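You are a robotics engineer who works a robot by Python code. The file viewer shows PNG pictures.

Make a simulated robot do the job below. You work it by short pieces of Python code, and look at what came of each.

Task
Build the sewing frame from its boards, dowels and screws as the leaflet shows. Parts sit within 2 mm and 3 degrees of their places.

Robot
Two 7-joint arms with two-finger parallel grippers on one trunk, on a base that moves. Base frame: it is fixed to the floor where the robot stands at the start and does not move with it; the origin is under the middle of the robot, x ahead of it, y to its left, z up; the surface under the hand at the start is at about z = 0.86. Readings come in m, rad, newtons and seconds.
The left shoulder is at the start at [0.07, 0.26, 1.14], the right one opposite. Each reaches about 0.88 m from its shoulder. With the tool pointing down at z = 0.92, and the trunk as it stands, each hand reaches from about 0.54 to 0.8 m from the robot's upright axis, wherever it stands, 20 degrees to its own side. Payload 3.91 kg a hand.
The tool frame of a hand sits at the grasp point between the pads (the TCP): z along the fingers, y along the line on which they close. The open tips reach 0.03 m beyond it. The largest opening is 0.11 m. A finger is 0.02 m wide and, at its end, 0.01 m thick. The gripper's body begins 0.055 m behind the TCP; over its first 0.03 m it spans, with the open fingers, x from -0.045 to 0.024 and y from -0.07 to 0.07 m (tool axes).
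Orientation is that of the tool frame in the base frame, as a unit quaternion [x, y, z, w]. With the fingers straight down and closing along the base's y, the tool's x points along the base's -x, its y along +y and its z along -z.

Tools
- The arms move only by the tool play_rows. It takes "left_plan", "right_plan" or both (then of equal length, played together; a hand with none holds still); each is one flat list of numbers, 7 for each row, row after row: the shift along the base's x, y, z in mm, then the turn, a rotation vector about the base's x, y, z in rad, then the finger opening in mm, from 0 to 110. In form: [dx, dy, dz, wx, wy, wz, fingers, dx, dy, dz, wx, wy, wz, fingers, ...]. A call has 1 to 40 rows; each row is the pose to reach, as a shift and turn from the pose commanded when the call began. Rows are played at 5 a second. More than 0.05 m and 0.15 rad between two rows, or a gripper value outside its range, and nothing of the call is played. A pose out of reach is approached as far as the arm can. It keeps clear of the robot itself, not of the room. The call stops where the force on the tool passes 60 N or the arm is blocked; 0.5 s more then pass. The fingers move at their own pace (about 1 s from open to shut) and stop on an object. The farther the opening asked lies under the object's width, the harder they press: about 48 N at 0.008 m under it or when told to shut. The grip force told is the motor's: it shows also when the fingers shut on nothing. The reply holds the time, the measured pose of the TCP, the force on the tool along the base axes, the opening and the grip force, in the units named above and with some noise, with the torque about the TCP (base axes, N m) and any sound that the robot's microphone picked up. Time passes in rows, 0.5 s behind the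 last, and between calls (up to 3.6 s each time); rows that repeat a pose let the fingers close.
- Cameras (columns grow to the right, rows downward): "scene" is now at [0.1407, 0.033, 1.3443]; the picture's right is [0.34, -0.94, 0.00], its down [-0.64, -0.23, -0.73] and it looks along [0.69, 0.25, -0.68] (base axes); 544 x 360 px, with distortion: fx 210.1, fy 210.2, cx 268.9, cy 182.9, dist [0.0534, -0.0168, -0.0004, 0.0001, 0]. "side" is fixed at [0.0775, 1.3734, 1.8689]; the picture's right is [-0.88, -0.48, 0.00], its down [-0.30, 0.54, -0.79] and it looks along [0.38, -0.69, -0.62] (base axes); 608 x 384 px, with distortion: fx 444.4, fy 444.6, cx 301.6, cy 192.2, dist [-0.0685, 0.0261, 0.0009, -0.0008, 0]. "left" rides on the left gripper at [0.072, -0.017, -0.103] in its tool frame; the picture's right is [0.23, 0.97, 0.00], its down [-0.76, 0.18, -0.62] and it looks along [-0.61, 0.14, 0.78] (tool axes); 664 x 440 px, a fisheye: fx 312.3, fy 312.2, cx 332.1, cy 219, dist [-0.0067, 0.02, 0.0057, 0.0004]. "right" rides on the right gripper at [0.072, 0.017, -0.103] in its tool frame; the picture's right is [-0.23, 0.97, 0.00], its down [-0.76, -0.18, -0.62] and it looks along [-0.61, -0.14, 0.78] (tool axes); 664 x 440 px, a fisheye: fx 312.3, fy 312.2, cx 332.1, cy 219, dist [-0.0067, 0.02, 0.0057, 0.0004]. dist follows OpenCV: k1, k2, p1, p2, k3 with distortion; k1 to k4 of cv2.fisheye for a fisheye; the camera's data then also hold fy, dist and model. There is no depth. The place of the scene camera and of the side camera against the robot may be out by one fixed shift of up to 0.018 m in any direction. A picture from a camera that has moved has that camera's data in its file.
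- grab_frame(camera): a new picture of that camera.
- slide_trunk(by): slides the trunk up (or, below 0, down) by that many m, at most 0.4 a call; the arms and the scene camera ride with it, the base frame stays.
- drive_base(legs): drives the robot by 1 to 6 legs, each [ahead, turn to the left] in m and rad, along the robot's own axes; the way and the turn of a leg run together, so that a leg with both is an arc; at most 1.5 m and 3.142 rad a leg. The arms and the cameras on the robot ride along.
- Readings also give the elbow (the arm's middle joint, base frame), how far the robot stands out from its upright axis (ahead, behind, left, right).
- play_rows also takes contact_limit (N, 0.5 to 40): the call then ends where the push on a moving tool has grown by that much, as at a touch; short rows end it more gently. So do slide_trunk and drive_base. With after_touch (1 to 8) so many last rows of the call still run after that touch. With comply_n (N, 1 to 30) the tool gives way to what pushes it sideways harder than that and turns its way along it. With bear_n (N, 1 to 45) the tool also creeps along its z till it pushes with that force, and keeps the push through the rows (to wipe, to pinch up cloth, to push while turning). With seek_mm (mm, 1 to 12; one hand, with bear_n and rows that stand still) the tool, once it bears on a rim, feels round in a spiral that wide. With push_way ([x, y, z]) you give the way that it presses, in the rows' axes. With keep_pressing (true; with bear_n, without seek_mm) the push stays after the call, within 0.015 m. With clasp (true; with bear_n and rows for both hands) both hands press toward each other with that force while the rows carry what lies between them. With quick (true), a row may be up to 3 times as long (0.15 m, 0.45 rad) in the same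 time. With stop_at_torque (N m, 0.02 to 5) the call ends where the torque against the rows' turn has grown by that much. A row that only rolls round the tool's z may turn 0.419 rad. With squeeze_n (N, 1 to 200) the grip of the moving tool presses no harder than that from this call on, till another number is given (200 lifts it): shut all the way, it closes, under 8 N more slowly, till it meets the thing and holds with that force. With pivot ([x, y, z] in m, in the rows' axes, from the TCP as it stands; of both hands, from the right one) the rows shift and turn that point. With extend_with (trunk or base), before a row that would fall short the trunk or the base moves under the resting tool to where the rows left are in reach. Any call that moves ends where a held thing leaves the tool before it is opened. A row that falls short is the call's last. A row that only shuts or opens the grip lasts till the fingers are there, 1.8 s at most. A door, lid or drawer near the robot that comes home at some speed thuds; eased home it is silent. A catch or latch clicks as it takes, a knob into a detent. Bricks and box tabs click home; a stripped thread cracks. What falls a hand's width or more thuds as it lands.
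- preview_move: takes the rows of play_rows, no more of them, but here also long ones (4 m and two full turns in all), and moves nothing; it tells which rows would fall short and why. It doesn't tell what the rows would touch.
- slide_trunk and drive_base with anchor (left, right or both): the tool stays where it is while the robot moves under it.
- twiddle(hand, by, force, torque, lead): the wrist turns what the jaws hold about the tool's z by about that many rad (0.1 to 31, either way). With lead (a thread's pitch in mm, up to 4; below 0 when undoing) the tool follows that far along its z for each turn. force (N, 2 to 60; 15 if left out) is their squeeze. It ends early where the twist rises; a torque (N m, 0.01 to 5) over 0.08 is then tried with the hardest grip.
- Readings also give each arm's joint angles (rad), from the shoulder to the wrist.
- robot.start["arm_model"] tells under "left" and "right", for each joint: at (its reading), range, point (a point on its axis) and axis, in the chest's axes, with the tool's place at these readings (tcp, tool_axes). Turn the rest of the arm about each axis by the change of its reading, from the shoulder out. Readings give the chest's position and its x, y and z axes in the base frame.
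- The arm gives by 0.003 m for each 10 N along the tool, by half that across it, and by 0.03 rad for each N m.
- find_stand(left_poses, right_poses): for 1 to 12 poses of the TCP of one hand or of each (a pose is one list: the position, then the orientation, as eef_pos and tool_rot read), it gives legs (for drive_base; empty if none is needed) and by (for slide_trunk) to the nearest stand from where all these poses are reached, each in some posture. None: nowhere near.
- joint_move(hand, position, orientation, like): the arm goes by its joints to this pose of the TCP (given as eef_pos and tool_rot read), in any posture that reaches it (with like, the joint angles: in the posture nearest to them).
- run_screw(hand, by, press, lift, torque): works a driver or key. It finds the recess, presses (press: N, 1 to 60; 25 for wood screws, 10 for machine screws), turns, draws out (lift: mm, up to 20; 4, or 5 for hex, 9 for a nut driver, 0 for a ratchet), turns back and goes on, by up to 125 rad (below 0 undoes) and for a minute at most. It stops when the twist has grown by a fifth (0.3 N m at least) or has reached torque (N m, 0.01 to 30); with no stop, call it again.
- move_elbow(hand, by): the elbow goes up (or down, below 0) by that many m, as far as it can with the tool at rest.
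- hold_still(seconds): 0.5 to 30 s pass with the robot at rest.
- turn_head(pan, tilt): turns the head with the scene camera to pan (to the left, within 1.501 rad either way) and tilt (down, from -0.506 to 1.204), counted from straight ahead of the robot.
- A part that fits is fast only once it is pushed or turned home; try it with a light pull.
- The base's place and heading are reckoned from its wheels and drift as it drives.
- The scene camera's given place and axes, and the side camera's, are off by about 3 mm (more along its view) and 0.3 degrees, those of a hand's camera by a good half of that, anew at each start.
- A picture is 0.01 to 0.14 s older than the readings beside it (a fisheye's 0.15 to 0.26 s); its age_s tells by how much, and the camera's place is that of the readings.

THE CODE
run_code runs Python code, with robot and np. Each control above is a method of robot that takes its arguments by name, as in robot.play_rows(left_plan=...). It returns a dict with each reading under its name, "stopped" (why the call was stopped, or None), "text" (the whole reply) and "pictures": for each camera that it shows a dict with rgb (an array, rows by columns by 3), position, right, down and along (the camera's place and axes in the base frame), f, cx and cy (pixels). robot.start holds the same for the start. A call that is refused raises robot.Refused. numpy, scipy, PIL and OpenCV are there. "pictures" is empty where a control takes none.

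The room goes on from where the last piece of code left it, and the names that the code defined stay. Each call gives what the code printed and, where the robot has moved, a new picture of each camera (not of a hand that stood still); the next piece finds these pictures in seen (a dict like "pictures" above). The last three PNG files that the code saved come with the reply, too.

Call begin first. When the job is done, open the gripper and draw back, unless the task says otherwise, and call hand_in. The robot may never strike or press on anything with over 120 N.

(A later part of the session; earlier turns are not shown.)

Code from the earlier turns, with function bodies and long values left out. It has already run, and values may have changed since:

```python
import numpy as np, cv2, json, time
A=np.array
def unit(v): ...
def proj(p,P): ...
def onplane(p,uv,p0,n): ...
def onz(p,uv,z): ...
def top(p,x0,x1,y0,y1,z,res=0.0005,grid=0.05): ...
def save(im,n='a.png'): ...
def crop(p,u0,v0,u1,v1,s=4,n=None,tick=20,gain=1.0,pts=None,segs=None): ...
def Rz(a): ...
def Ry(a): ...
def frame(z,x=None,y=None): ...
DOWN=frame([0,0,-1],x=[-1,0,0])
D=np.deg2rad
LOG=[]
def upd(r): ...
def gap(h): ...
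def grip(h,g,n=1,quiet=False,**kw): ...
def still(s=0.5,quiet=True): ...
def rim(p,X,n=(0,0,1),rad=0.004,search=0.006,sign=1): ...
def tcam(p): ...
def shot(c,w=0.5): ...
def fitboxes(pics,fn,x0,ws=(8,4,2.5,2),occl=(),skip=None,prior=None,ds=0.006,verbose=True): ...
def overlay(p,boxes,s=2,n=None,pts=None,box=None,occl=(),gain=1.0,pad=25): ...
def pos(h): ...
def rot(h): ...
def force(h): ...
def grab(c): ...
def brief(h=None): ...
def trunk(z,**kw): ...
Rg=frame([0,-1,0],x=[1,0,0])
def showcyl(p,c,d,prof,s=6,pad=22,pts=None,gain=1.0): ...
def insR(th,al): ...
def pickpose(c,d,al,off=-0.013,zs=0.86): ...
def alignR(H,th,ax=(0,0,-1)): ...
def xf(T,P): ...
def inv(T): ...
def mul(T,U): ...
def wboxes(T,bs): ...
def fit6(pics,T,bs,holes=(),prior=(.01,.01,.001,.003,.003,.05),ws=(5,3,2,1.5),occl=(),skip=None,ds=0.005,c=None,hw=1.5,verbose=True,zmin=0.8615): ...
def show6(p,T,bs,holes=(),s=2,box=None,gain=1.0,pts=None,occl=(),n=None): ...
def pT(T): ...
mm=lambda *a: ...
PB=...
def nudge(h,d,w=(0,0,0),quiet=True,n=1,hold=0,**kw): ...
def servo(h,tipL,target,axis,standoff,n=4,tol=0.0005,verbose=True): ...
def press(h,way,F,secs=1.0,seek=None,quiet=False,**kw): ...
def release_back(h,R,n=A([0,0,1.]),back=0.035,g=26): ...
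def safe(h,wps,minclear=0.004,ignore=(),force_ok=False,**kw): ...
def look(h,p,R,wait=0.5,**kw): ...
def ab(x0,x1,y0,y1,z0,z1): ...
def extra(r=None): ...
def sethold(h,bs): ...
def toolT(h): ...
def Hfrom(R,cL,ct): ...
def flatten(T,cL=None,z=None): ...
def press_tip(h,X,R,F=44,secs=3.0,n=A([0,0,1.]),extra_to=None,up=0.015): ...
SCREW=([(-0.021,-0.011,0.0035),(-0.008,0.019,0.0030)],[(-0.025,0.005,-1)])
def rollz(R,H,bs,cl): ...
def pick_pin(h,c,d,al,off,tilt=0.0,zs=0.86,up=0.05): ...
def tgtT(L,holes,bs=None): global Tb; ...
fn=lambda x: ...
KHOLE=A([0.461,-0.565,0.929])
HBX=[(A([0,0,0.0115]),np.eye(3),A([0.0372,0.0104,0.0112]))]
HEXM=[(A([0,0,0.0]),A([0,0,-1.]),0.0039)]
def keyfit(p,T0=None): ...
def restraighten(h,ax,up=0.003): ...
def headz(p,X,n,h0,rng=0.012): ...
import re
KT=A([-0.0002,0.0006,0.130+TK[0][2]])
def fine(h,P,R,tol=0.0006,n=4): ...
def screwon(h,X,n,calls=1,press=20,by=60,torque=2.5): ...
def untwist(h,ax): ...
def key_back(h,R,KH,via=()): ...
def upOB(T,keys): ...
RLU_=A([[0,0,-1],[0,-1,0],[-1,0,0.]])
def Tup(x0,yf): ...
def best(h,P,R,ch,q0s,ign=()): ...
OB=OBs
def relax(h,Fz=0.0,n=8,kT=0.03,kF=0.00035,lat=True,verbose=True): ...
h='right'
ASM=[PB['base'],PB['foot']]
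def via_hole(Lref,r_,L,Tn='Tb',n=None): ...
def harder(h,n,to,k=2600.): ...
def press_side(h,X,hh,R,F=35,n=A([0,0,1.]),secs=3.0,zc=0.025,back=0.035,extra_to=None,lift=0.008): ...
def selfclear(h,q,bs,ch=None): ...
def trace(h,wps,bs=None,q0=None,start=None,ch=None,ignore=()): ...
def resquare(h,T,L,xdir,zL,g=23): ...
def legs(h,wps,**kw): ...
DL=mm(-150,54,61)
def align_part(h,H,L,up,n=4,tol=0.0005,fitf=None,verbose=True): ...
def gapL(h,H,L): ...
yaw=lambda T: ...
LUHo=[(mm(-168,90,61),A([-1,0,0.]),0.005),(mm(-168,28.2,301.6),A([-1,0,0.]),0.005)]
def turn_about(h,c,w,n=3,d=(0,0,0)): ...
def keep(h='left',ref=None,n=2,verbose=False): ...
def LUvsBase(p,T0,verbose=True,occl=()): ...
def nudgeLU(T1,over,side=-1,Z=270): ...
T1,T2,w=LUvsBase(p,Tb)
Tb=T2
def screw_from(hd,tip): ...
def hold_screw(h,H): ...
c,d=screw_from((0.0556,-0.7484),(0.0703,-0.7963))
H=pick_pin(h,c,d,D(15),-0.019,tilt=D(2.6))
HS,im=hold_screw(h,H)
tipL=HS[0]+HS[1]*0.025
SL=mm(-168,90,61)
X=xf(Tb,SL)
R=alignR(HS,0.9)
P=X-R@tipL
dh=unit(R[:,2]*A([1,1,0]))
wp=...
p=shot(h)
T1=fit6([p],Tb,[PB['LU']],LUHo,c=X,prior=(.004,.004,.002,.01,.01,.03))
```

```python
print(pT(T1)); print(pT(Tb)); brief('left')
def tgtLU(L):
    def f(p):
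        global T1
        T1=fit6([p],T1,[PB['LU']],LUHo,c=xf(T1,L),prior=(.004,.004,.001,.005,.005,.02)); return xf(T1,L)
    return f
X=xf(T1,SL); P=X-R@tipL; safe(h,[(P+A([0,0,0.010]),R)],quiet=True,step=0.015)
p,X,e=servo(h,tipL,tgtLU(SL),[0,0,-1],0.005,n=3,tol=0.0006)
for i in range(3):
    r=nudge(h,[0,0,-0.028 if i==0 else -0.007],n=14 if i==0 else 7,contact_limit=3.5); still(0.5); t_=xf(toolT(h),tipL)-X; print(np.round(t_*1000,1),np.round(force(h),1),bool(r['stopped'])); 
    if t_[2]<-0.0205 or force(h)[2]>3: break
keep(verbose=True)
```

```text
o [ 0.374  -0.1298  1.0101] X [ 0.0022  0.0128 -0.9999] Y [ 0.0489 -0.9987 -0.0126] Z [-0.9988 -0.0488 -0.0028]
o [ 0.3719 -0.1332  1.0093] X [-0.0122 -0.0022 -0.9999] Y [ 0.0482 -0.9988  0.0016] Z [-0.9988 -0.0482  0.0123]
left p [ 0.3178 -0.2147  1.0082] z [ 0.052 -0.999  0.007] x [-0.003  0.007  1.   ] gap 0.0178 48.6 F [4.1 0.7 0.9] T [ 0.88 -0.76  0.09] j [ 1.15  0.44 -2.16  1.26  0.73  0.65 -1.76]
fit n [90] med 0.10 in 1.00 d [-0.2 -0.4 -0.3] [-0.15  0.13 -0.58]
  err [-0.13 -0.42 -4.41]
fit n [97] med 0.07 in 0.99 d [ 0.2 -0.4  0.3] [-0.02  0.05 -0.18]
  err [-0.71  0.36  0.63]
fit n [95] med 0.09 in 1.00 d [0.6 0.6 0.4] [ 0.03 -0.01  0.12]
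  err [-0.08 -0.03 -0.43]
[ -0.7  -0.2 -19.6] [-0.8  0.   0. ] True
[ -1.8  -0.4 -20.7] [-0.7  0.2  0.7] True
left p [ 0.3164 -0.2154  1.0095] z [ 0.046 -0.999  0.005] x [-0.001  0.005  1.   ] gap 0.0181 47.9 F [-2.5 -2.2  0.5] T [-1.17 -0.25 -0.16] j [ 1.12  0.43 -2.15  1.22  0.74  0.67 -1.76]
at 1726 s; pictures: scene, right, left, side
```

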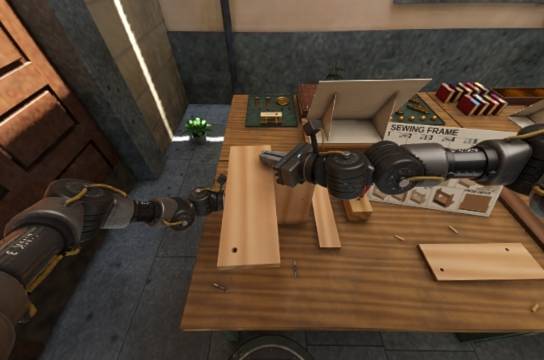

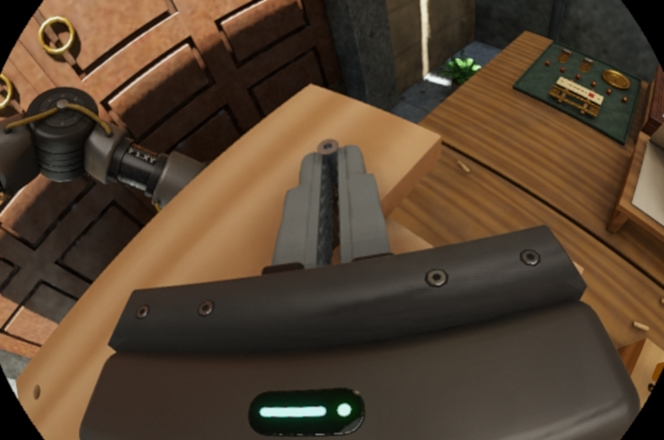

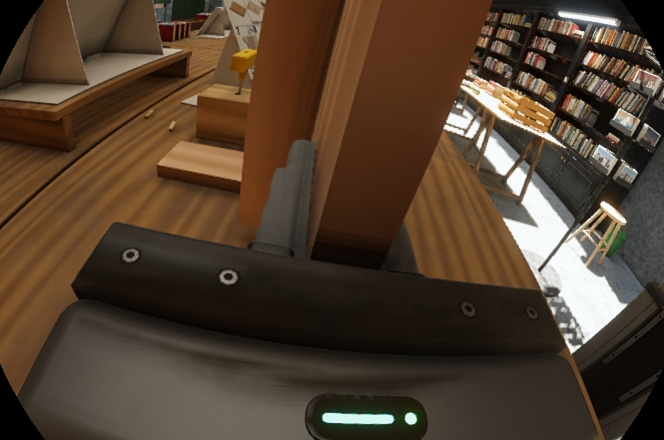

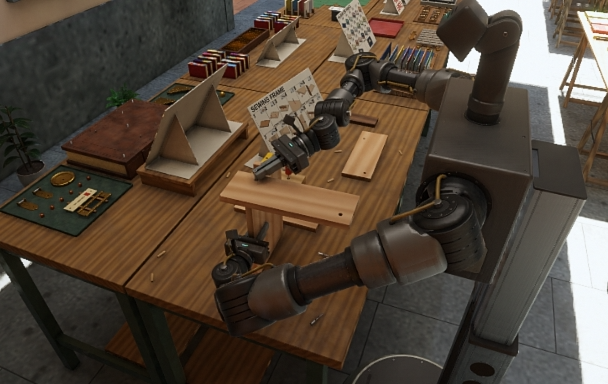

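```python
press(h,[0,0,-1],6,secs=1.2); still(0.5); print(np.round((xf(toolT(h),tipL)-X)*1000,1))
release_back(h,rot(h),back=0.04,g=24); keep(verbose=True)
p=shot(h); X=tgtLU(SL)(p); hz=headz(p,X,A([0,0,1.]),0.029,0.005); print(hz); uv=proj(p,X+A([0,0,0.029]))
crop(p,uv[0]-40,uv[1]-30,uv[0]+40,uv[1]+70,7,'a.png',pts=[uv,proj(p,X)]);
OB['screw']=[ab(X[0]-0.006,X[0]+0.006,X[1]-0.006,X[1]+0.006,1.178,1.208)]
legs(h,[(pos(h)+A([0,-0.02,0.06]),rot(h)),(A([0.29,-0.32,1.29]),insR(0.9,D(60))),(A([0.29,-0.31,1.27]),Rz(3.2)@DOWN)])
p=look(h,A((0.295,-0.30,1.27)),Rz(2.6)@DOWN,g=100); Tb=flatten(Tb,DL); T1,T2,w=LUvsBase(p,Tb); print(pT(T1)); print(pT(T2))
```

```text
press moved [ 0.2 -1.1  1.2] F [1.2 0.1 5. ] T [ 0.07 -0.13 -0.03] None
[ -0.3  -0.5 -20.9]
left p [ 0.3172 -0.2152  1.0088] z [ 0.044 -0.999 -0.005] x [ 0.003 -0.005  1.   ] gap 0.0182 47.8 F [3.1 2.6 0.3] T [ 0.71 -0.83 -0.02] j [ 1.13  0.43 -2.15  1.22  0.73  0.67 -1.76]
fit n [154] med 0.15 in 0.93 d [-0.6  0.7 -0.1] [-0.08 -0.37 -0.09]
(np.float64(0.02899999999999997), np.float32(24.101196))
fit n [115] med 0.09 in 0.97 d [ 0.4 -0.   0.2] [ 0.06 -0.21 -1.05]
fit n [139] med 0.09 in 0.91 d [ 0.5  0.6 -0.7] [-0.58  0.71 -0.17]
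LU vs base off [-0.05 -0.58  0.85] turn deg [ 0.63 -0.93 -0.88]
o [ 0.3757 -0.1338  1.0106] X [ 0.0037  0.001  -1.    ] Y [ 0.0299 -0.9996 -0.0009] Z [-0.9995 -0.0299 -0.0037]
o [ 0.3725 -0.134   1.0081] X [-0.0125 -0.0101 -0.9999] Y [ 0.0453 -0.9989  0.0096] Z [-0.9989 -0.0452  0.0129]
at 1750 s; pictures: scene, right, left, side, a.png
```

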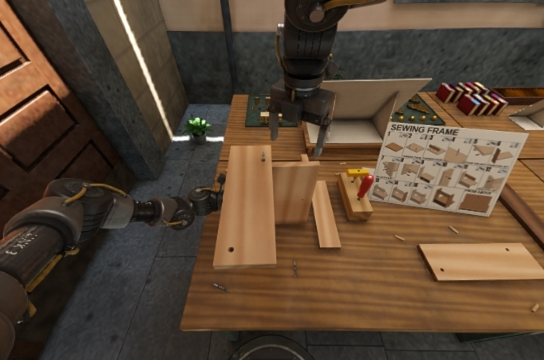

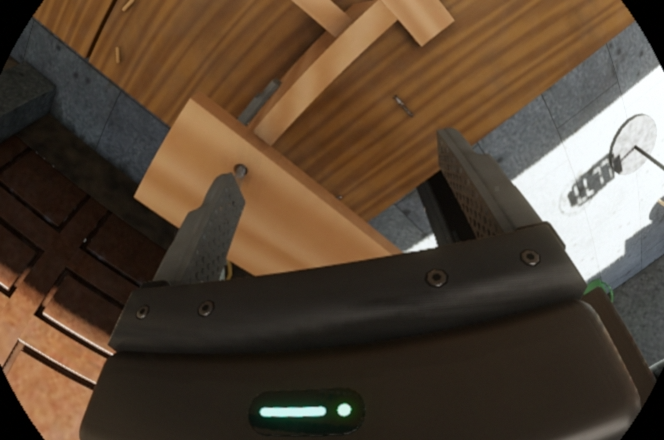

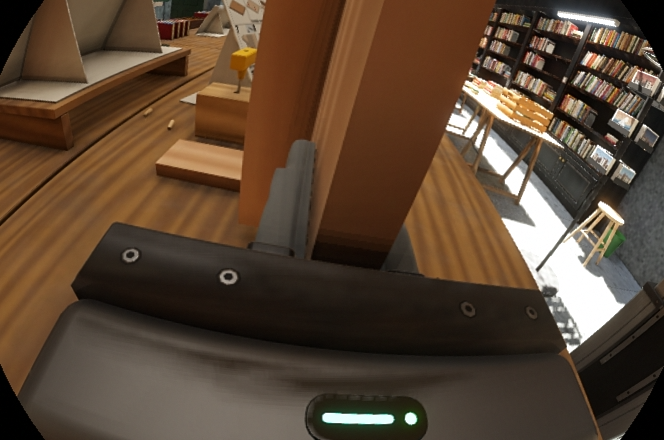

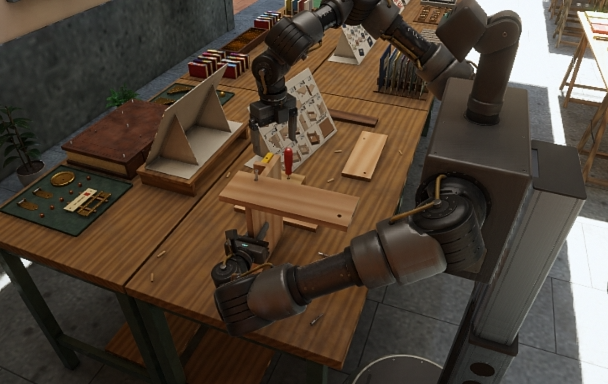

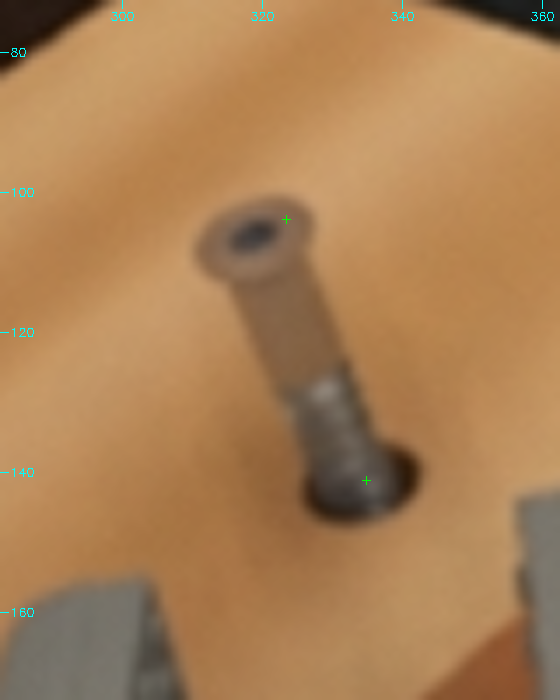

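```python
Tb=flatten(T2,DL); upOB(Tb,('base','foot')); OB['LU']=wboxes(T1,[PB['LU']])
Xp=xf(T1,mm(-168,50,61)); Rp_=Rz(np.pi)@DOWN
safe(h,[(Xp+A([0,0,0.085]),Rp_)],g=0,quiet=True)
press_tip(h,Xp,Rp_,F=35,secs=2.5); keep(verbose=True); nudge(h,[0,0,0.04],n=3)
nudgeLU(T1,0.0034); keep()
p=look(h,A((0.295,-0.30,1.27)),Rz(2.6)@DOWN,g=100); T1,T2,w=LUvsBase(p,Tb); print(pT(T1)); print(pT(T2))
```

```text
touch at -0.2, pressed to -0.4 with [-2.4 -0.9 35.4] [-0.04 -0.   -0.16] None
   unloaded at -0.6 [-0.9 -0.4  3.2]
left p [ 0.3181 -0.214   1.0087] z [ 0.055 -0.998  0.004] x [-0.002  0.004  1.   ] gap 0.0181 48.3 F [ 2.9  4.1 -0.2] T [-0.24 -0.56  0.2 ] j [ 1.12  0.43 -2.15  1.22  0.73  0.66 -1.76]
-2.7 [-0.1 -0.3 -0.2] 0.0538 | -0.8 [-0.2  0.5  0. ] 0.0507 | -0.4 [ 0.1 -0.4 -0.1] 0.0507 | 0.3 [-0.3  0.2 -0.2] 0.0527 | 0.4 [-0.2 -0.2 -0.2] 0.0538 | 2.4 [-0.1  0.3 -0.1] 0.0527 | 2.2 [ 0.  0. -0.] 0.0538 | 
fit n [113] med 0.12 in 0.97 d [-1.   1.4  1. ] [ 0.15 -0.28 -0.95]
fit n [97] med 0.13 in 0.90 d [-1.1  1.7  0.4] [-0.12  0.92 -0.06]
LU vs base off [ 0.03 -0.22  0.55] turn deg [ 0.26 -1.2  -0.89]
o [ 0.375  -0.1316  1.0108] X [ 0.0049  0.0025 -1.    ] Y [ 0.0287 -0.9996 -0.0024] Z [-0.9996 -0.0287 -0.005 ]
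o [ 0.3709 -0.1312  1.0088] X [-0.016  -0.002  -0.9999] Y [ 0.0442 -0.999   0.0013] Z [-0.9989 -0.0442  0.0161]
at 1797 s; pictures: scene, left, side
```

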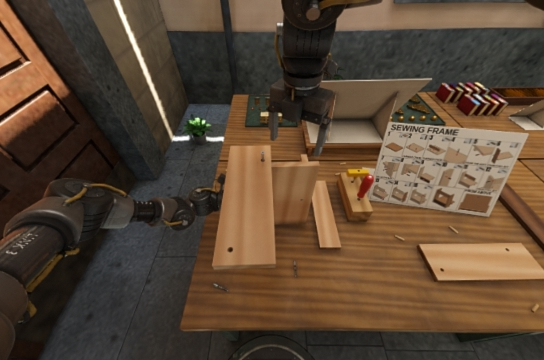

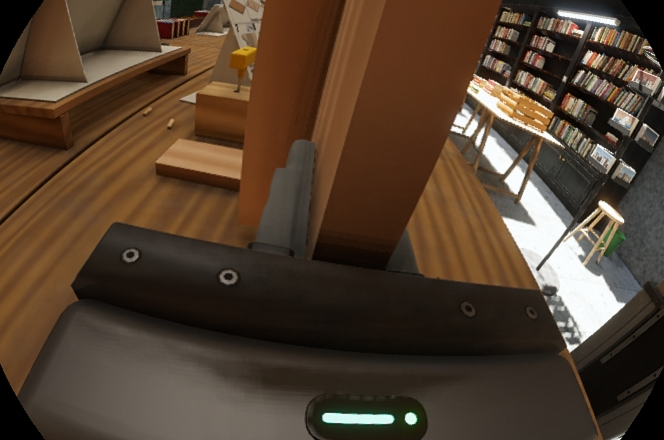

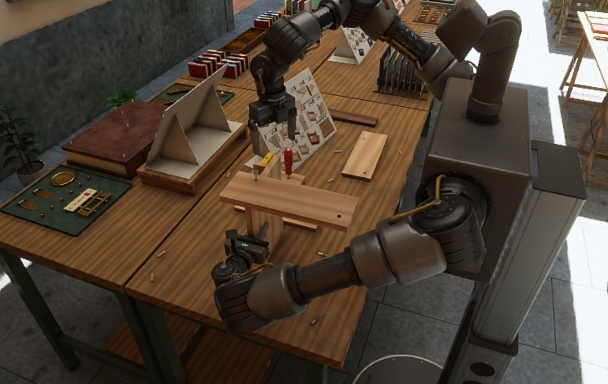

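```python
src='''
def keylook(h,KH,yaw0,zt=0.9967):
    R=Rz(yaw0)@DOWN; p=look(h,KH+A([0,0,0.128])+R[:,0]*0.012,R,g=50)
    uv,Xk,dia,rms=rim(p,A([KH[0],KH[1],zt]),rad=0.0039,search=0.008); Xk[2]=zt
    fn=lambda x:[(A([Xk[0],Xk[1],zt-0.0125]),Rz(x[0]),A([0.0372,0.0104,0.0112]))]
    x=fitboxes([p],fn,[yaw0],ws=(5,3,2),prior=[.2]); print('key top',np.round((Xk-KH)*1000,1),'dia %.1f'%(dia*1000),'yaw',round(x[0]-yaw0,3))
    return p,Xk,x[0],overlay(p,fn(x),3,pts=[Xk])
def key_pick(h,KH,yaw0):
    global KT
    p,Xk,ya,im=keylook(h,KH,yaw0); R0=Rz(ya)@DOWN; u=R0[:,0]
    lean=((A([KH[0],KH[1],0.866])-Xk)@u)/0.131
    R=frame(A([0,0,-1.])+u*lean,x=u); v=R0[:,1]
    P=Xk-R[:,2]*0.005+v*((KH-Xk)@v)*0.7
    fine(h,P-R[:,2]*0.035,R,tol=0.001,n=3); r=safe(h,[(P,R)],step=0.005,contact_limit=2.5,quiet=True,ignore=('key','red')); fine(h,P,R,tol=0.0008,n=2)
    if r['stopped']: raise Exception('touched')
    grip(h,0,2,quiet=True); OB.pop('key',None); print('gap',gap(h),np.round(force(h),1))
    r=nudge(h,-R[:,2]*0.09,n=12,contact_limit=6); print(r['stopped'])
    p=shot(h); tp=tcam(p); m=rim(tp,A([0,0,0.005]),(0,0,-1),rad=0.0039,search=0.004); print('mark',np.round(m[1]*1000,1),round(m[2]*1000,1))
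    KT=A([m[1][0],0.0004,0.135]); sethold(h,[(A([0,0,0.017]),np.eye(3),A([0.038,0.011,0.012])),(A([0,0,0.082]),np.eye(3),A([0.003,0.003,0.055]))])
    return im
'''
exec(src); open('lib26.py','w').write(src)
legs(h,[(A([0.34,-0.42,1.25]),Rz(np.pi+0.3)@DOWN),(A([0.44,-0.52,1.12]),Rz(1.5*np.pi)@DOWN)],g=50)
im=key_pick(h,KHOLE,1.5*np.pi); save(im,'a.png'); keep(verbose=True)
```

```text
n [52] med 0.84 in 0.40
key top [-5.3 -2.3 67.7] dia 7.6 yaw 0.02
gap 0.021 [-0.3  0.3  0.5]
None
mark [4.  1.3 5. ] 7.6
left p [ 0.3183 -0.2163  1.0076] z [ 0.05  -0.999  0.001] x [0.005 0.001 1.   ] gap 0.0182 47.9 F [ 2.1 -2.4  3.2] T [ 0.46 -0.7  -0.14] j [ 1.12  0.42 -2.15  1.21  0.73  0.67 -1.76]
at 1820 s; pictures: scene, right, left, side, a.png
```

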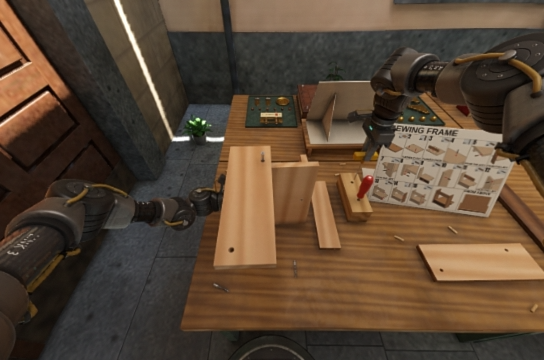

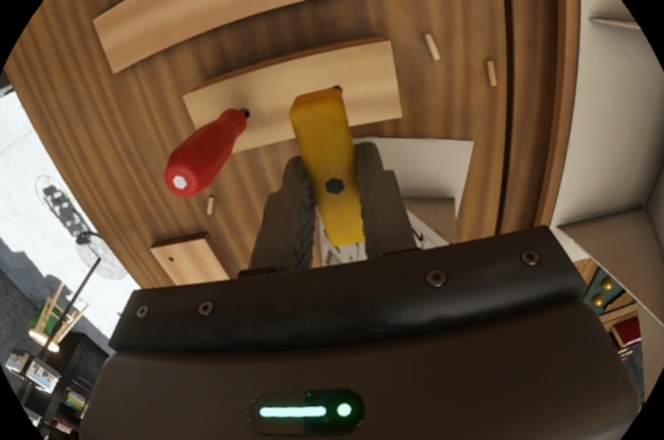

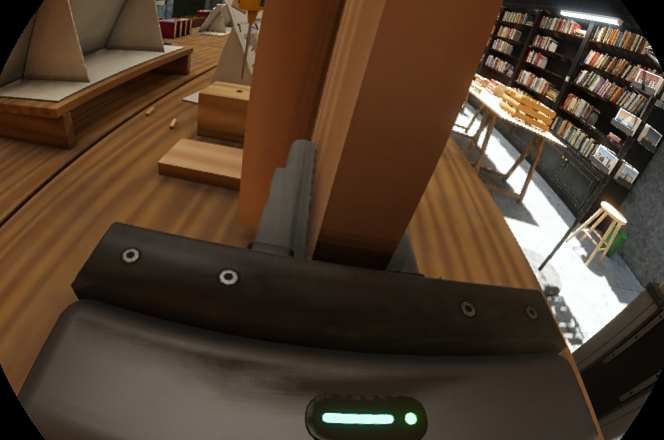

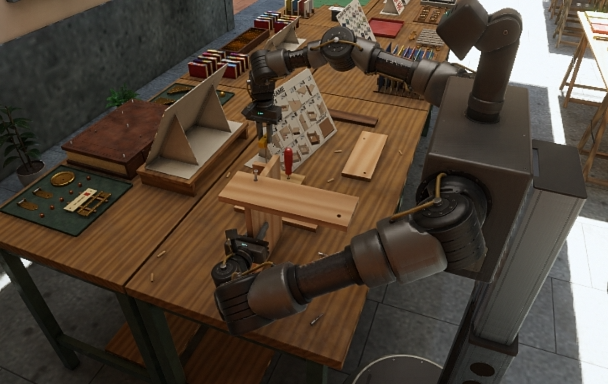

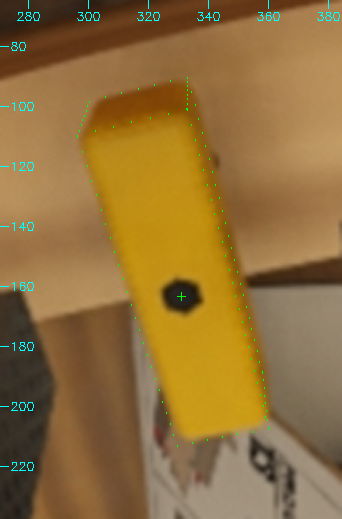

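```python
p=shot(h); TK,tp=keyfit(p,(A([0,0.0004,0.010]),np.eye(3))); TK,tp=keyfit(p,TK); print(pT(TK)); show6(tp,TK,HBX,HEXM,s=4,box=(265,70,395,265),n='a.png')
for t in LOG[-16:]:
    g=lambda k:re.search(r'^'+k+r': (.*)$',t,re.M).group(1)
    print(g('t'),g('right_finger_gap'),g('right_grasp_force'),g('right_eef_pos'),g('right_force'),g('right_wrist_torque'))
pl=grab('left'); tp_=xf(toolT(h),[[0,0,0.03],[0,0,0.135],[0,0,0.141]]); uv=proj(pl,tp_); crop(pl,uv[1][0]-40,0,uv[1][0]+40,uv[1][1]+30,8,'b.png',pts=uv,tick=10); print(uv)
```

```text
fit n [66] med 0.45 in 0.58 d [-0.4  0.2  2. ] [-0.05  0.56  0.46]
fit n [68] med 0.54 in 0.63 d [-0.  -0.   0.1] [0.01 0.12 0.6 ]
o [-0.0005  0.0005  0.012 ] X [ 0.9998  0.0185 -0.0119] Y [-0.0185  0.9998 -0.0007] Z [0.0119 0.0009 0.9999]
1799.5 0.0499 0.1 [0.6437, 0.4357, 1.2488] [0.6, 0.2, 1.3] [0.0, 0.01, 0.03]
1802.4 0.0499 0.1 [0.7556, 0.3494, 1.1196] [-0.3, -0.4, 0.8] [-0.02, 0.0, 0.02]
1804.3 0.0499 0.0 [0.7798, 0.3217, 1.0578] [-0.1, -1.1, 1.0] [0.03, 0.03, 0.02]
1805.1 0.0499 0.0 [0.7799, 0.3222, 1.0581] [-0.4, 0.6, -0.2] [-0.01, 0.02, -0.01]
1806.9 0.0499 0.1 [0.7815, 0.3047, 1.035] [-0.6, 0.2, -0.3] [0.0, 0.03, 0.01]
1807.4 0.0499 0.0 [0.7797, 0.3051, 1.0377] [0.0, -0.5, 0.7] [-0.01, 0.01, -0.02]
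1808.1 0.0499 0.0 [0.7813, 0.3051, 1.0369] [-0.1, -0.8, 0.1] [0.04, 0.0, 0.0]
1810.2 0.0499 0.0 [0.7792, 0.3054, 1.001] [-0.1, -0.3, 0.8] [-0.02, 0.02, 0.0]
1811.0 0.0499 0.0 [0.7813, 0.3065, 1.0017] [0.4, -1.2, -0.6] [-0.02, -0.02, -0.03]
1812.0 0.0499 0.0 [0.7809, 0.3061, 1.0012] [-0.6, -0.8, -0.4] [0.0, -0.04, 0.03]
1813.0 0.021 47.9 [0.7809, 0.3064, 1.0019] [-1.1, -0.1, 0.6] [0.01, 0.1, 0.01]
1817.5 0.0207 47.7 [0.7812, 0.304, 1.0919] [0.1, 0.6, -0.6] [-0.02, 0.0, 0.01]
1818.0 0.0207 48.0 [0.7812, 0.3041, 1.0917] [-0.4, 0.2, -1.4] [-0.01, 0.0, 0.03]
1818.7 0.0207 47.4 [0.7807, 0.3039, 1.0921] [-0.6, -0.3, -1.1] [-0.02, -0.01, 0.01]
1819.7 0.0207 48.1 [0.7804, 0.3035, 1.0912] [-0.3, -0.3, -1.0] [-0.01, 0.02, -0.03]
1824.8 0.0207 47.7 [0.7806, 0.3034, 1.0911] [0.1, 0.1, -0.9] [0.0, -0.01, -0.03]
[[253.9625   5.502 ]
 [243.6676  74.641 ]
 [243.1965  78.4276]]
at 1826 s; pictures: scene, left, side, a.png, b.png
```

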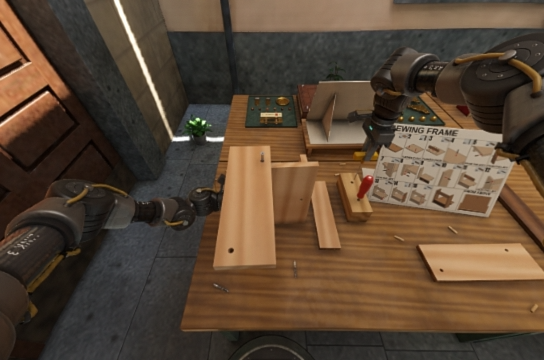

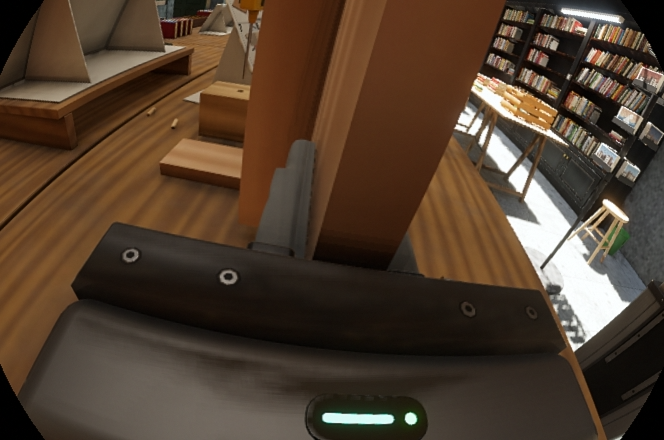

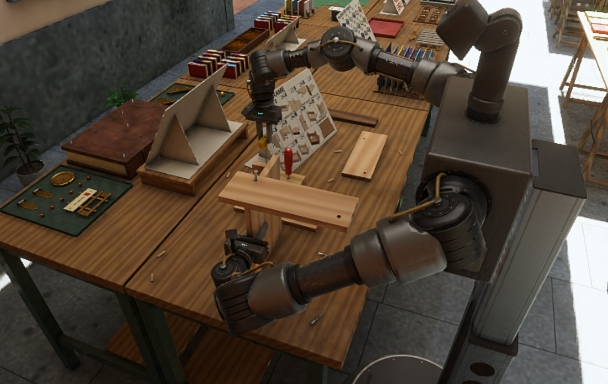

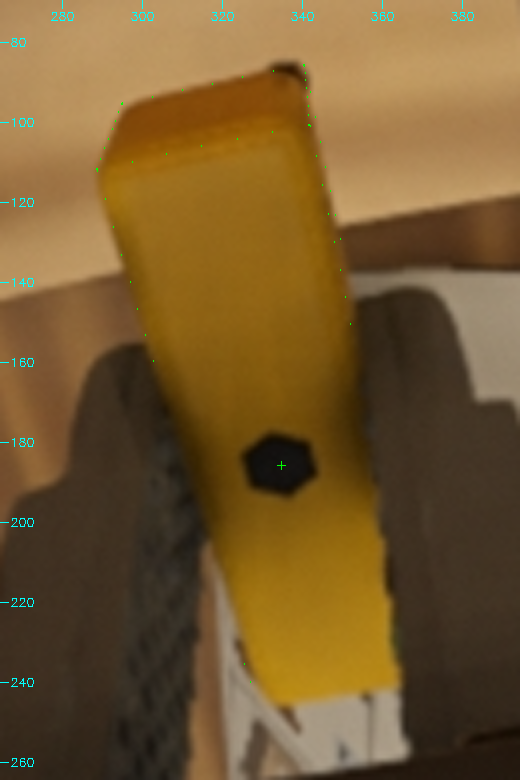

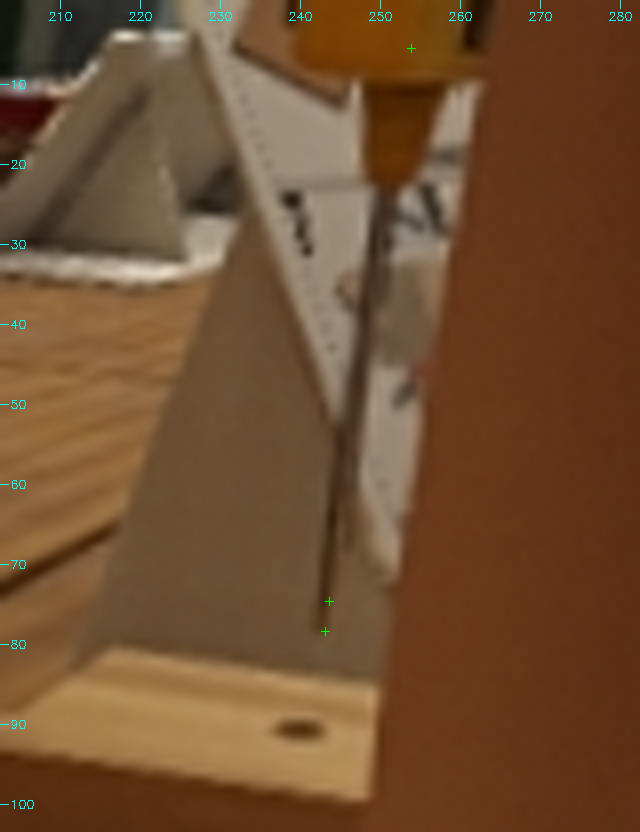

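```python
KT=A([0.0,0.0004,0.142]); Rk=Rz(1.5*np.pi+0.10)@DOWN; P=KHOLE-Rk@KT
fine(h,P+A([0,0,0.010]),Rk)
r=nudge(h,[0,0,-0.03],n=10,contact_limit=3); print(r['stopped'])
if not r['stopped']:
    r=nudge(h,[0,0,-0.05],n=16,contact_limit=3); tipw=xf(toolT(h),KT); print(tipw,bool(r['stopped']))
    grip(h,26,2,quiet=True); sethold(h,None)
    r=nudge(h,[0.0005,0,0.983-pos(h)[2]],n=10,contact_limit=2); print(r['stopped']); brief(h)
    p=shot(h); uv,Xk,dia,rms=rim(p,A([KHOLE[0],KHOLE[1],0.9967]),rad=0.0039,search=0.008); print(np.round((Xk-tipw)*1000,1),dia,xf(inv(toolT(h)),Xk))
    crop(p,230,90,450,290,4,'a.png',pts=[uv])
```

```text
None
[ 0.4612 -0.5664  0.866 ] True
None
right p [ 0.462  -0.5665  0.9833] z [ 0.003 -0.    -1.   ] x [-0.098  0.995 -0.   ] gap 0.0254 0.0 F [0.3 0.7 1.2] T [-0.03 -0.03 -0.02] j [ 1.54  0.19 -2.47  0.63 -0.9   0.66 -2.53]
[  0.7   0.2 130.7] 0.007900735426978311 [ 0.0002  0.0001 -0.0133]
at 1842 s; pictures: scene, right, left, side, a.png
```

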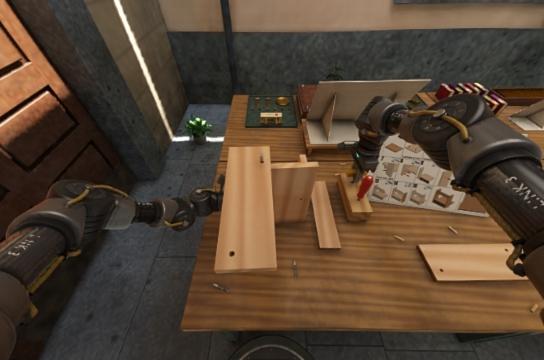

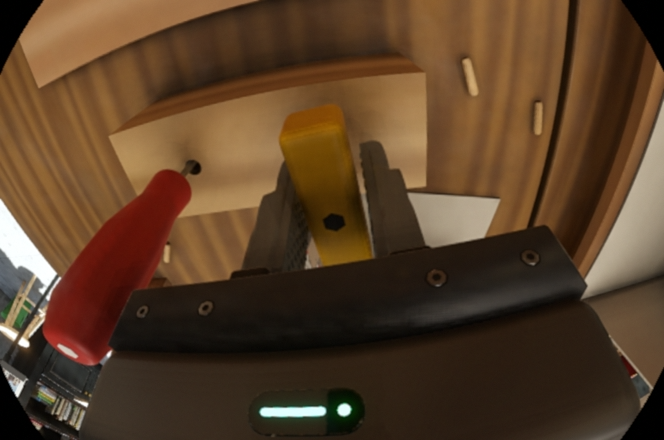

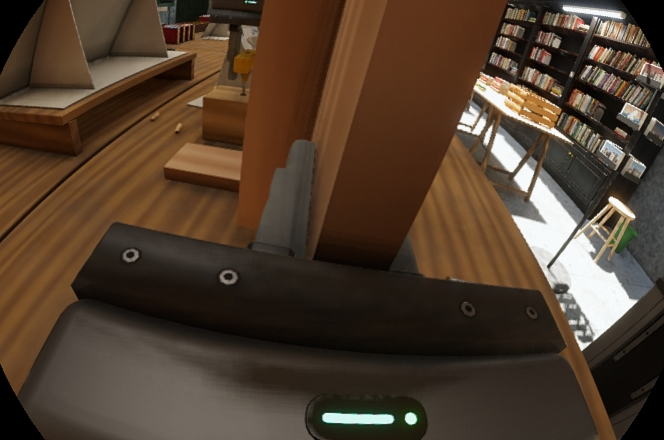

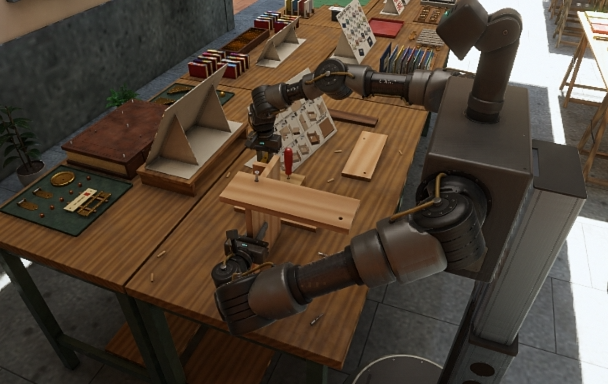

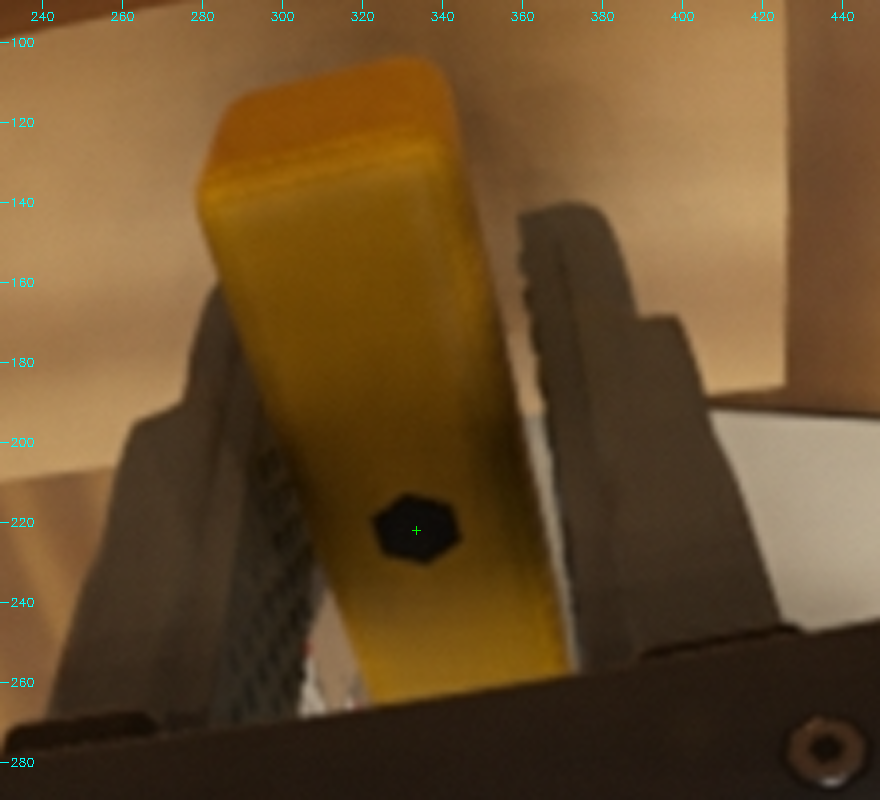

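```python
grip(h,0,2); r=nudge(h,[0,0,0.095],n=12,contact_limit=6); print(r['stopped']); keep(verbose=True)
def keymark(h,z0):
    p=shot(h); tp=tcam(p); m=rim(tp,A([0,0.0002,z0]),(0,0,-1),rad=0.0039,search=0.005); Pm=onplane(tp,m[0],[0,0,0],[1,0,0]); print('mark',np.round(m[0],1),'-> z %.1f y %.1f'%(Pm[2]*1000,Pm[1]*1000),'gap',gap(h)); return Pm[2]
def setkey(h,z):
    global KT,KZ
    KZ=z; KT=A([0,0.0003,z+0.1303]); sethold(h,[(A([0,0,z+0.012]),np.eye(3),A([0.038,0.011,0.012])),(A([0,0,z+0.077]),np.eye(3),A([0.003,0.003,0.053]))])
setkey(h,keymark(h,-0.013))
legs(h,[(A([0.44,-0.53,1.20]),Rz(1.45*np.pi)@DOWN),(A([0.33,-0.42,1.35]),Rz(np.pi+0.3)@DOWN)])
trunk(1.42,anchor='left'); brief(); keep()
p=look(h,A([0.275,-0.27,1.345]),Rz(np.pi-0.3)@DOWN,ignore=('screw',)); setkey(h,keymark(h,KZ))
X=tgtLU(SL)(p); uv=proj(p,X+A([0,0,0.029])); crop(p,uv[0]-25,uv[1]-25,uv[0]+25,uv[1]+25,12,'a.png',tick=10,pts=[uv,proj(p,X)]); print(X,pT(T1))
```

```text
right p [ 0.4617 -0.567   0.9834] z [-0.    -0.003 -1.   ] x [-0.098  0.995 -0.003] gap 0.021 47.7 F [ 0.  -0.   0.5] T [-0.02 -0.01  0.01] j [ 1.54  0.19 -2.47  0.63 -0.9   0.66 -2.53]
None
left p [ 0.3171 -0.2146  1.007 ] z [ 0.045 -0.999 -0.001] x [ 0.008 -0.     1.   ] gap 0.0175 47.9 F [3.7 0.5 0.4] T [ 1.21 -0.89 -0.23] j [ 1.11  0.42 -2.14  1.2   0.72  0.68 -1.75]
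mark [334.8 221.1] -> z -12.9 y 0.5 gap 0.021
stand [-0.2271 -0.2503  0.0062  1.4183] None
left p [ 0.3169 -0.2146  1.0072] z [ 0.042 -0.999  0.004] x [0.007 0.005 1.   ] gap 0.0179 48.2 F [ 4.9 -0.5  5.1] T [ 0.77 -0.99 -0.31] j [ 0.96  0.34 -2.06  0.94  0.76  0.83 -1.73]
right p [ 0.3301 -0.4196  1.4027] z [-0.006 -0.005 -1.   ] x [ 0.955  0.297 -0.007] gap 0.021 48.8 F [ 0.1 -0.7 -1.1] T [0.03 0.03 0.  ] j [ 2.36  0.21 -2.19  1.46 -1.27  0.81 -0.74]
mark [334.8 221. ] -> z -12.9 y 0.5 gap 0.021
fit n [121] med 0.10 in 0.96 d [2.2 3.7 0.2] [0.08 0.01 0.4 ]
[ 0.318  -0.2201  1.1786] o [ 0.3765 -0.1273  1.0112] X [ 0.0047  0.0039 -1.    ] Y [ 0.0356 -0.9994 -0.0038] Z [-0.9994 -0.0356 -0.0048]
at 1864 s; pictures: scene, right, left, side, a.png
```

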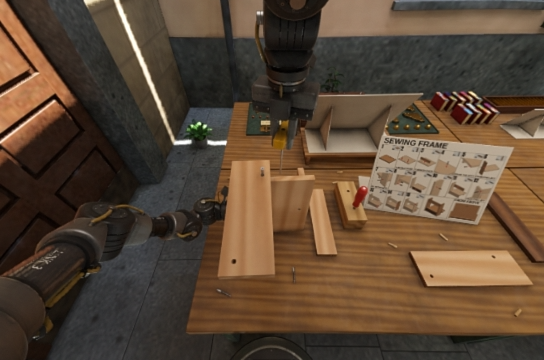

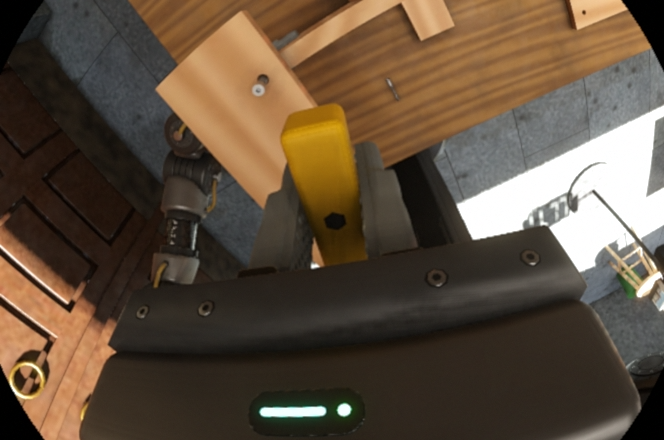

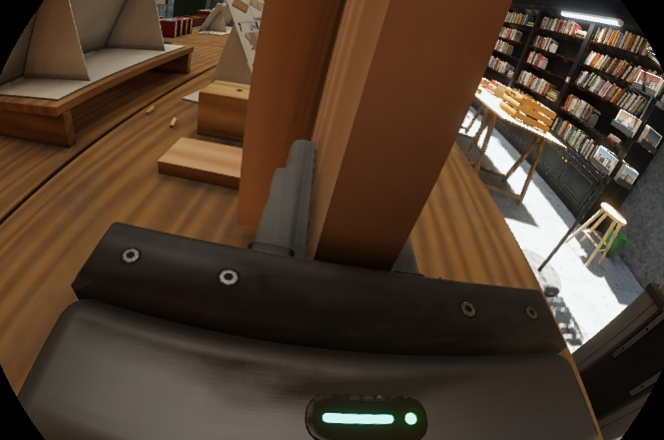

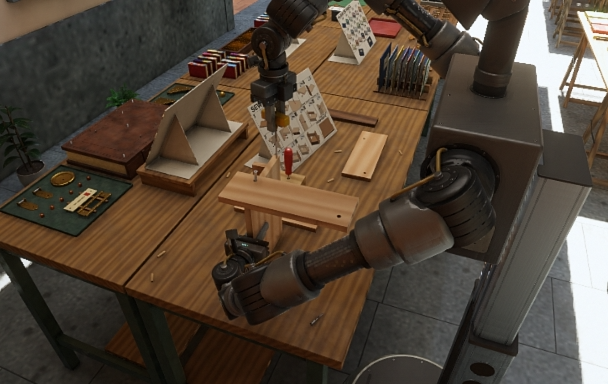

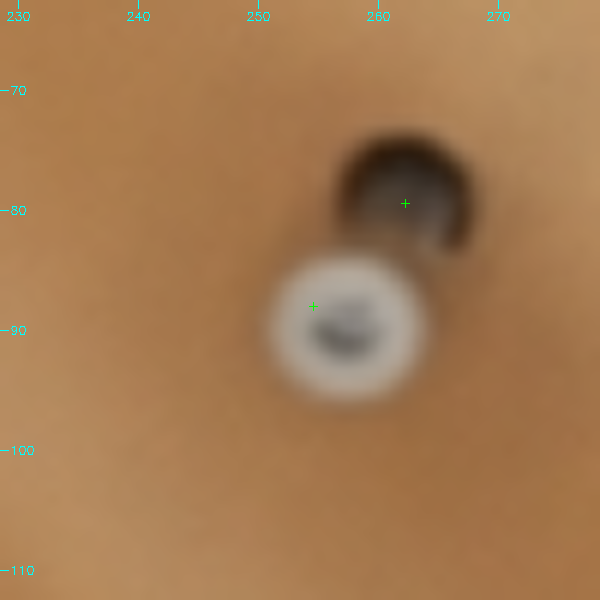

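```python
Xh=onz(p,(257.3,89.8),X[2]+0.029); print(np.round((Xh-X)*1000,1))
RD=Rz(np.pi)@DOWN; P=Xh+A([0,0,0.006])-RD@KT
safe(h,[(P+A([0,0,0.008]),RD)],quiet=True,step=0.015,ignore=('screw',)); fine(h,P,RD); print(np.round((xf(toolT(h),KT)-Xh)*1000,1))
r=upd(robot.run_screw(hand=h,by=60,press=20,lift=5,torque=2.0)); brief(); extra(); print(np.round((xf(toolT(h),KT)-X)*1000,1)); keymark(h,KZ)
```

```text
[-2.4 -0.9 29. ]
[-1.2 -0.5  5.6]
left p [ 0.3159 -0.2168  1.0076] z [ 0.04  -0.999 -0.003] x [ 0.023 -0.002  1.   ] gap 0.0177 48.3 F [-2.2  1.3  1.9] T [ 1.03 -0.19 -0.01] j [ 0.96  0.34 -2.06  0.96  0.75  0.82 -1.73]
right p [ 0.3176 -0.2191  1.3267] z [ 0.012 -0.002 -1.   ] x [-0.9   -0.435 -0.01 ] gap 0.021 48.6 F [ 0.1 -0.2 -1.1] T [ 0.01  0.03 -0.01] j [ 2.05 -0.16 -1.81  1.15 -1.48  0.55  2.41]
  >> turned: 4.381
[ 1.   1.1 30.7]
mark [334.6 220.9] -> z -12.8 y 0.5 gap 0.021
at 1943 s; pictures: scene, right, left, side
```

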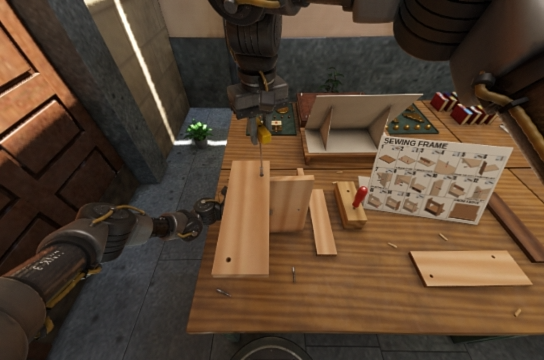

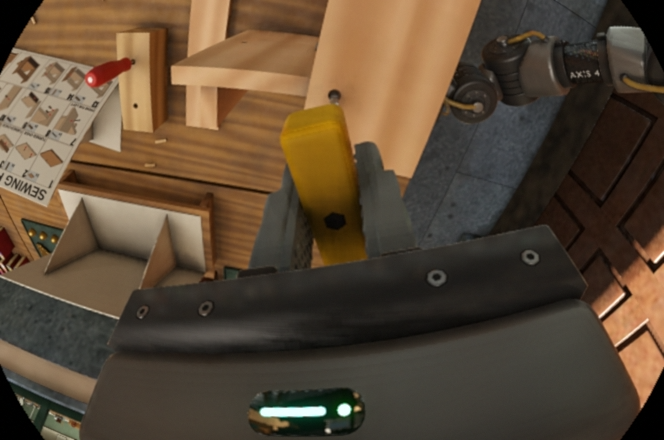

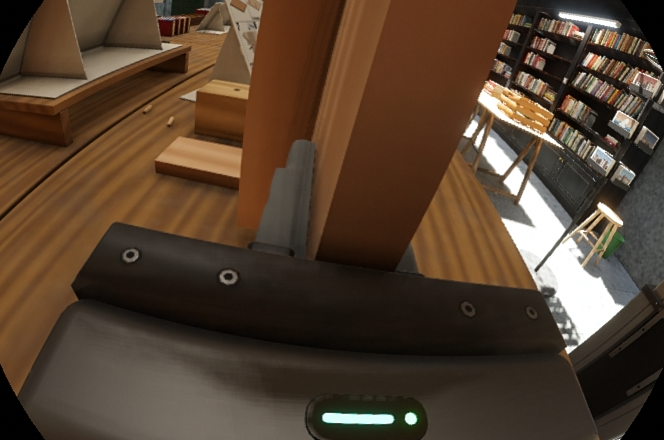

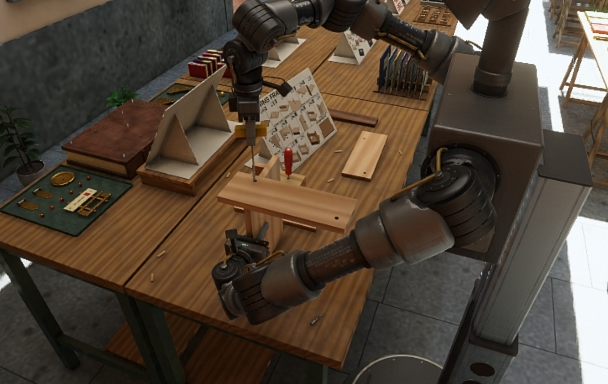

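```python
pl=shot('left'); T0=mul(toolT('left'),Hfrom((Ry(-np.pi/2)@Rg).T@RLU_,mm(0,84,61),np.zeros(3)))
Tl=fit6([pl],T0,ASM,c=pos('left'),prior=(.002,.005,.001,.02,.01,.02),ws=(7,4,2,1.5)); print(pT(Tl)); print('grip at',np.round(xf(inv(Tl),pos('left'))*1000,1)); a=show6(pl,Tl,ASM,n='b.png')
p=shot(h); T1,T2,w=LUvsBase(p,(Tl[0],flatten(Tl)[1]),occl=wboxes(toolT(h),[ab(-0.04,0.04,-0.012,0.012,-0.014,0.012)])); print(pT(T1)); print(pT(T2)); save(overlay(p,wboxes(T1,[PB['LU']])+wboxes(T2,ASM),2),'a.png')
```

```text
fit n [59] med 0.14 in 0.97 d [-0.   3.6  0. ] [-0.31 -0.31 -0.67]
o [ 0.3754 -0.1267  1.0074] X [-0.0005 -0.0032 -1.    ] Y [ 0.041  -0.9992  0.0032] Z [-0.9992 -0.041   0.0007]
grip at [ 0.1 87.6 61.1]
fit n [61] med 0.07 in 0.97 d [-0.5 -0.1  1.6] [ 0.13  0.05 -2.11]
fit n [160] med 0.10 in 0.97 d [ 0.1 -0.8  0.1] [-0.34  0.04  0.69]
LU vs base off [-0.61  0.64  1.5 ] turn deg [ 0.47 -0.   -2.8 ]
o [ 0.3768 -0.1286  1.0091] X [-0.0007  0.0024 -1.    ] Y [ 0.0042 -1.     -0.0024] Z [-1.     -0.0042  0.0007]
o [ 0.3747 -0.1276  1.0071] X [-0.0007 -0.0059 -1.    ] Y [ 0.053  -0.9986  0.0058] Z [-0.9986 -0.053   0.001 ]
at 1950 s; pictures: scene, left, side, b.png, a.png
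```

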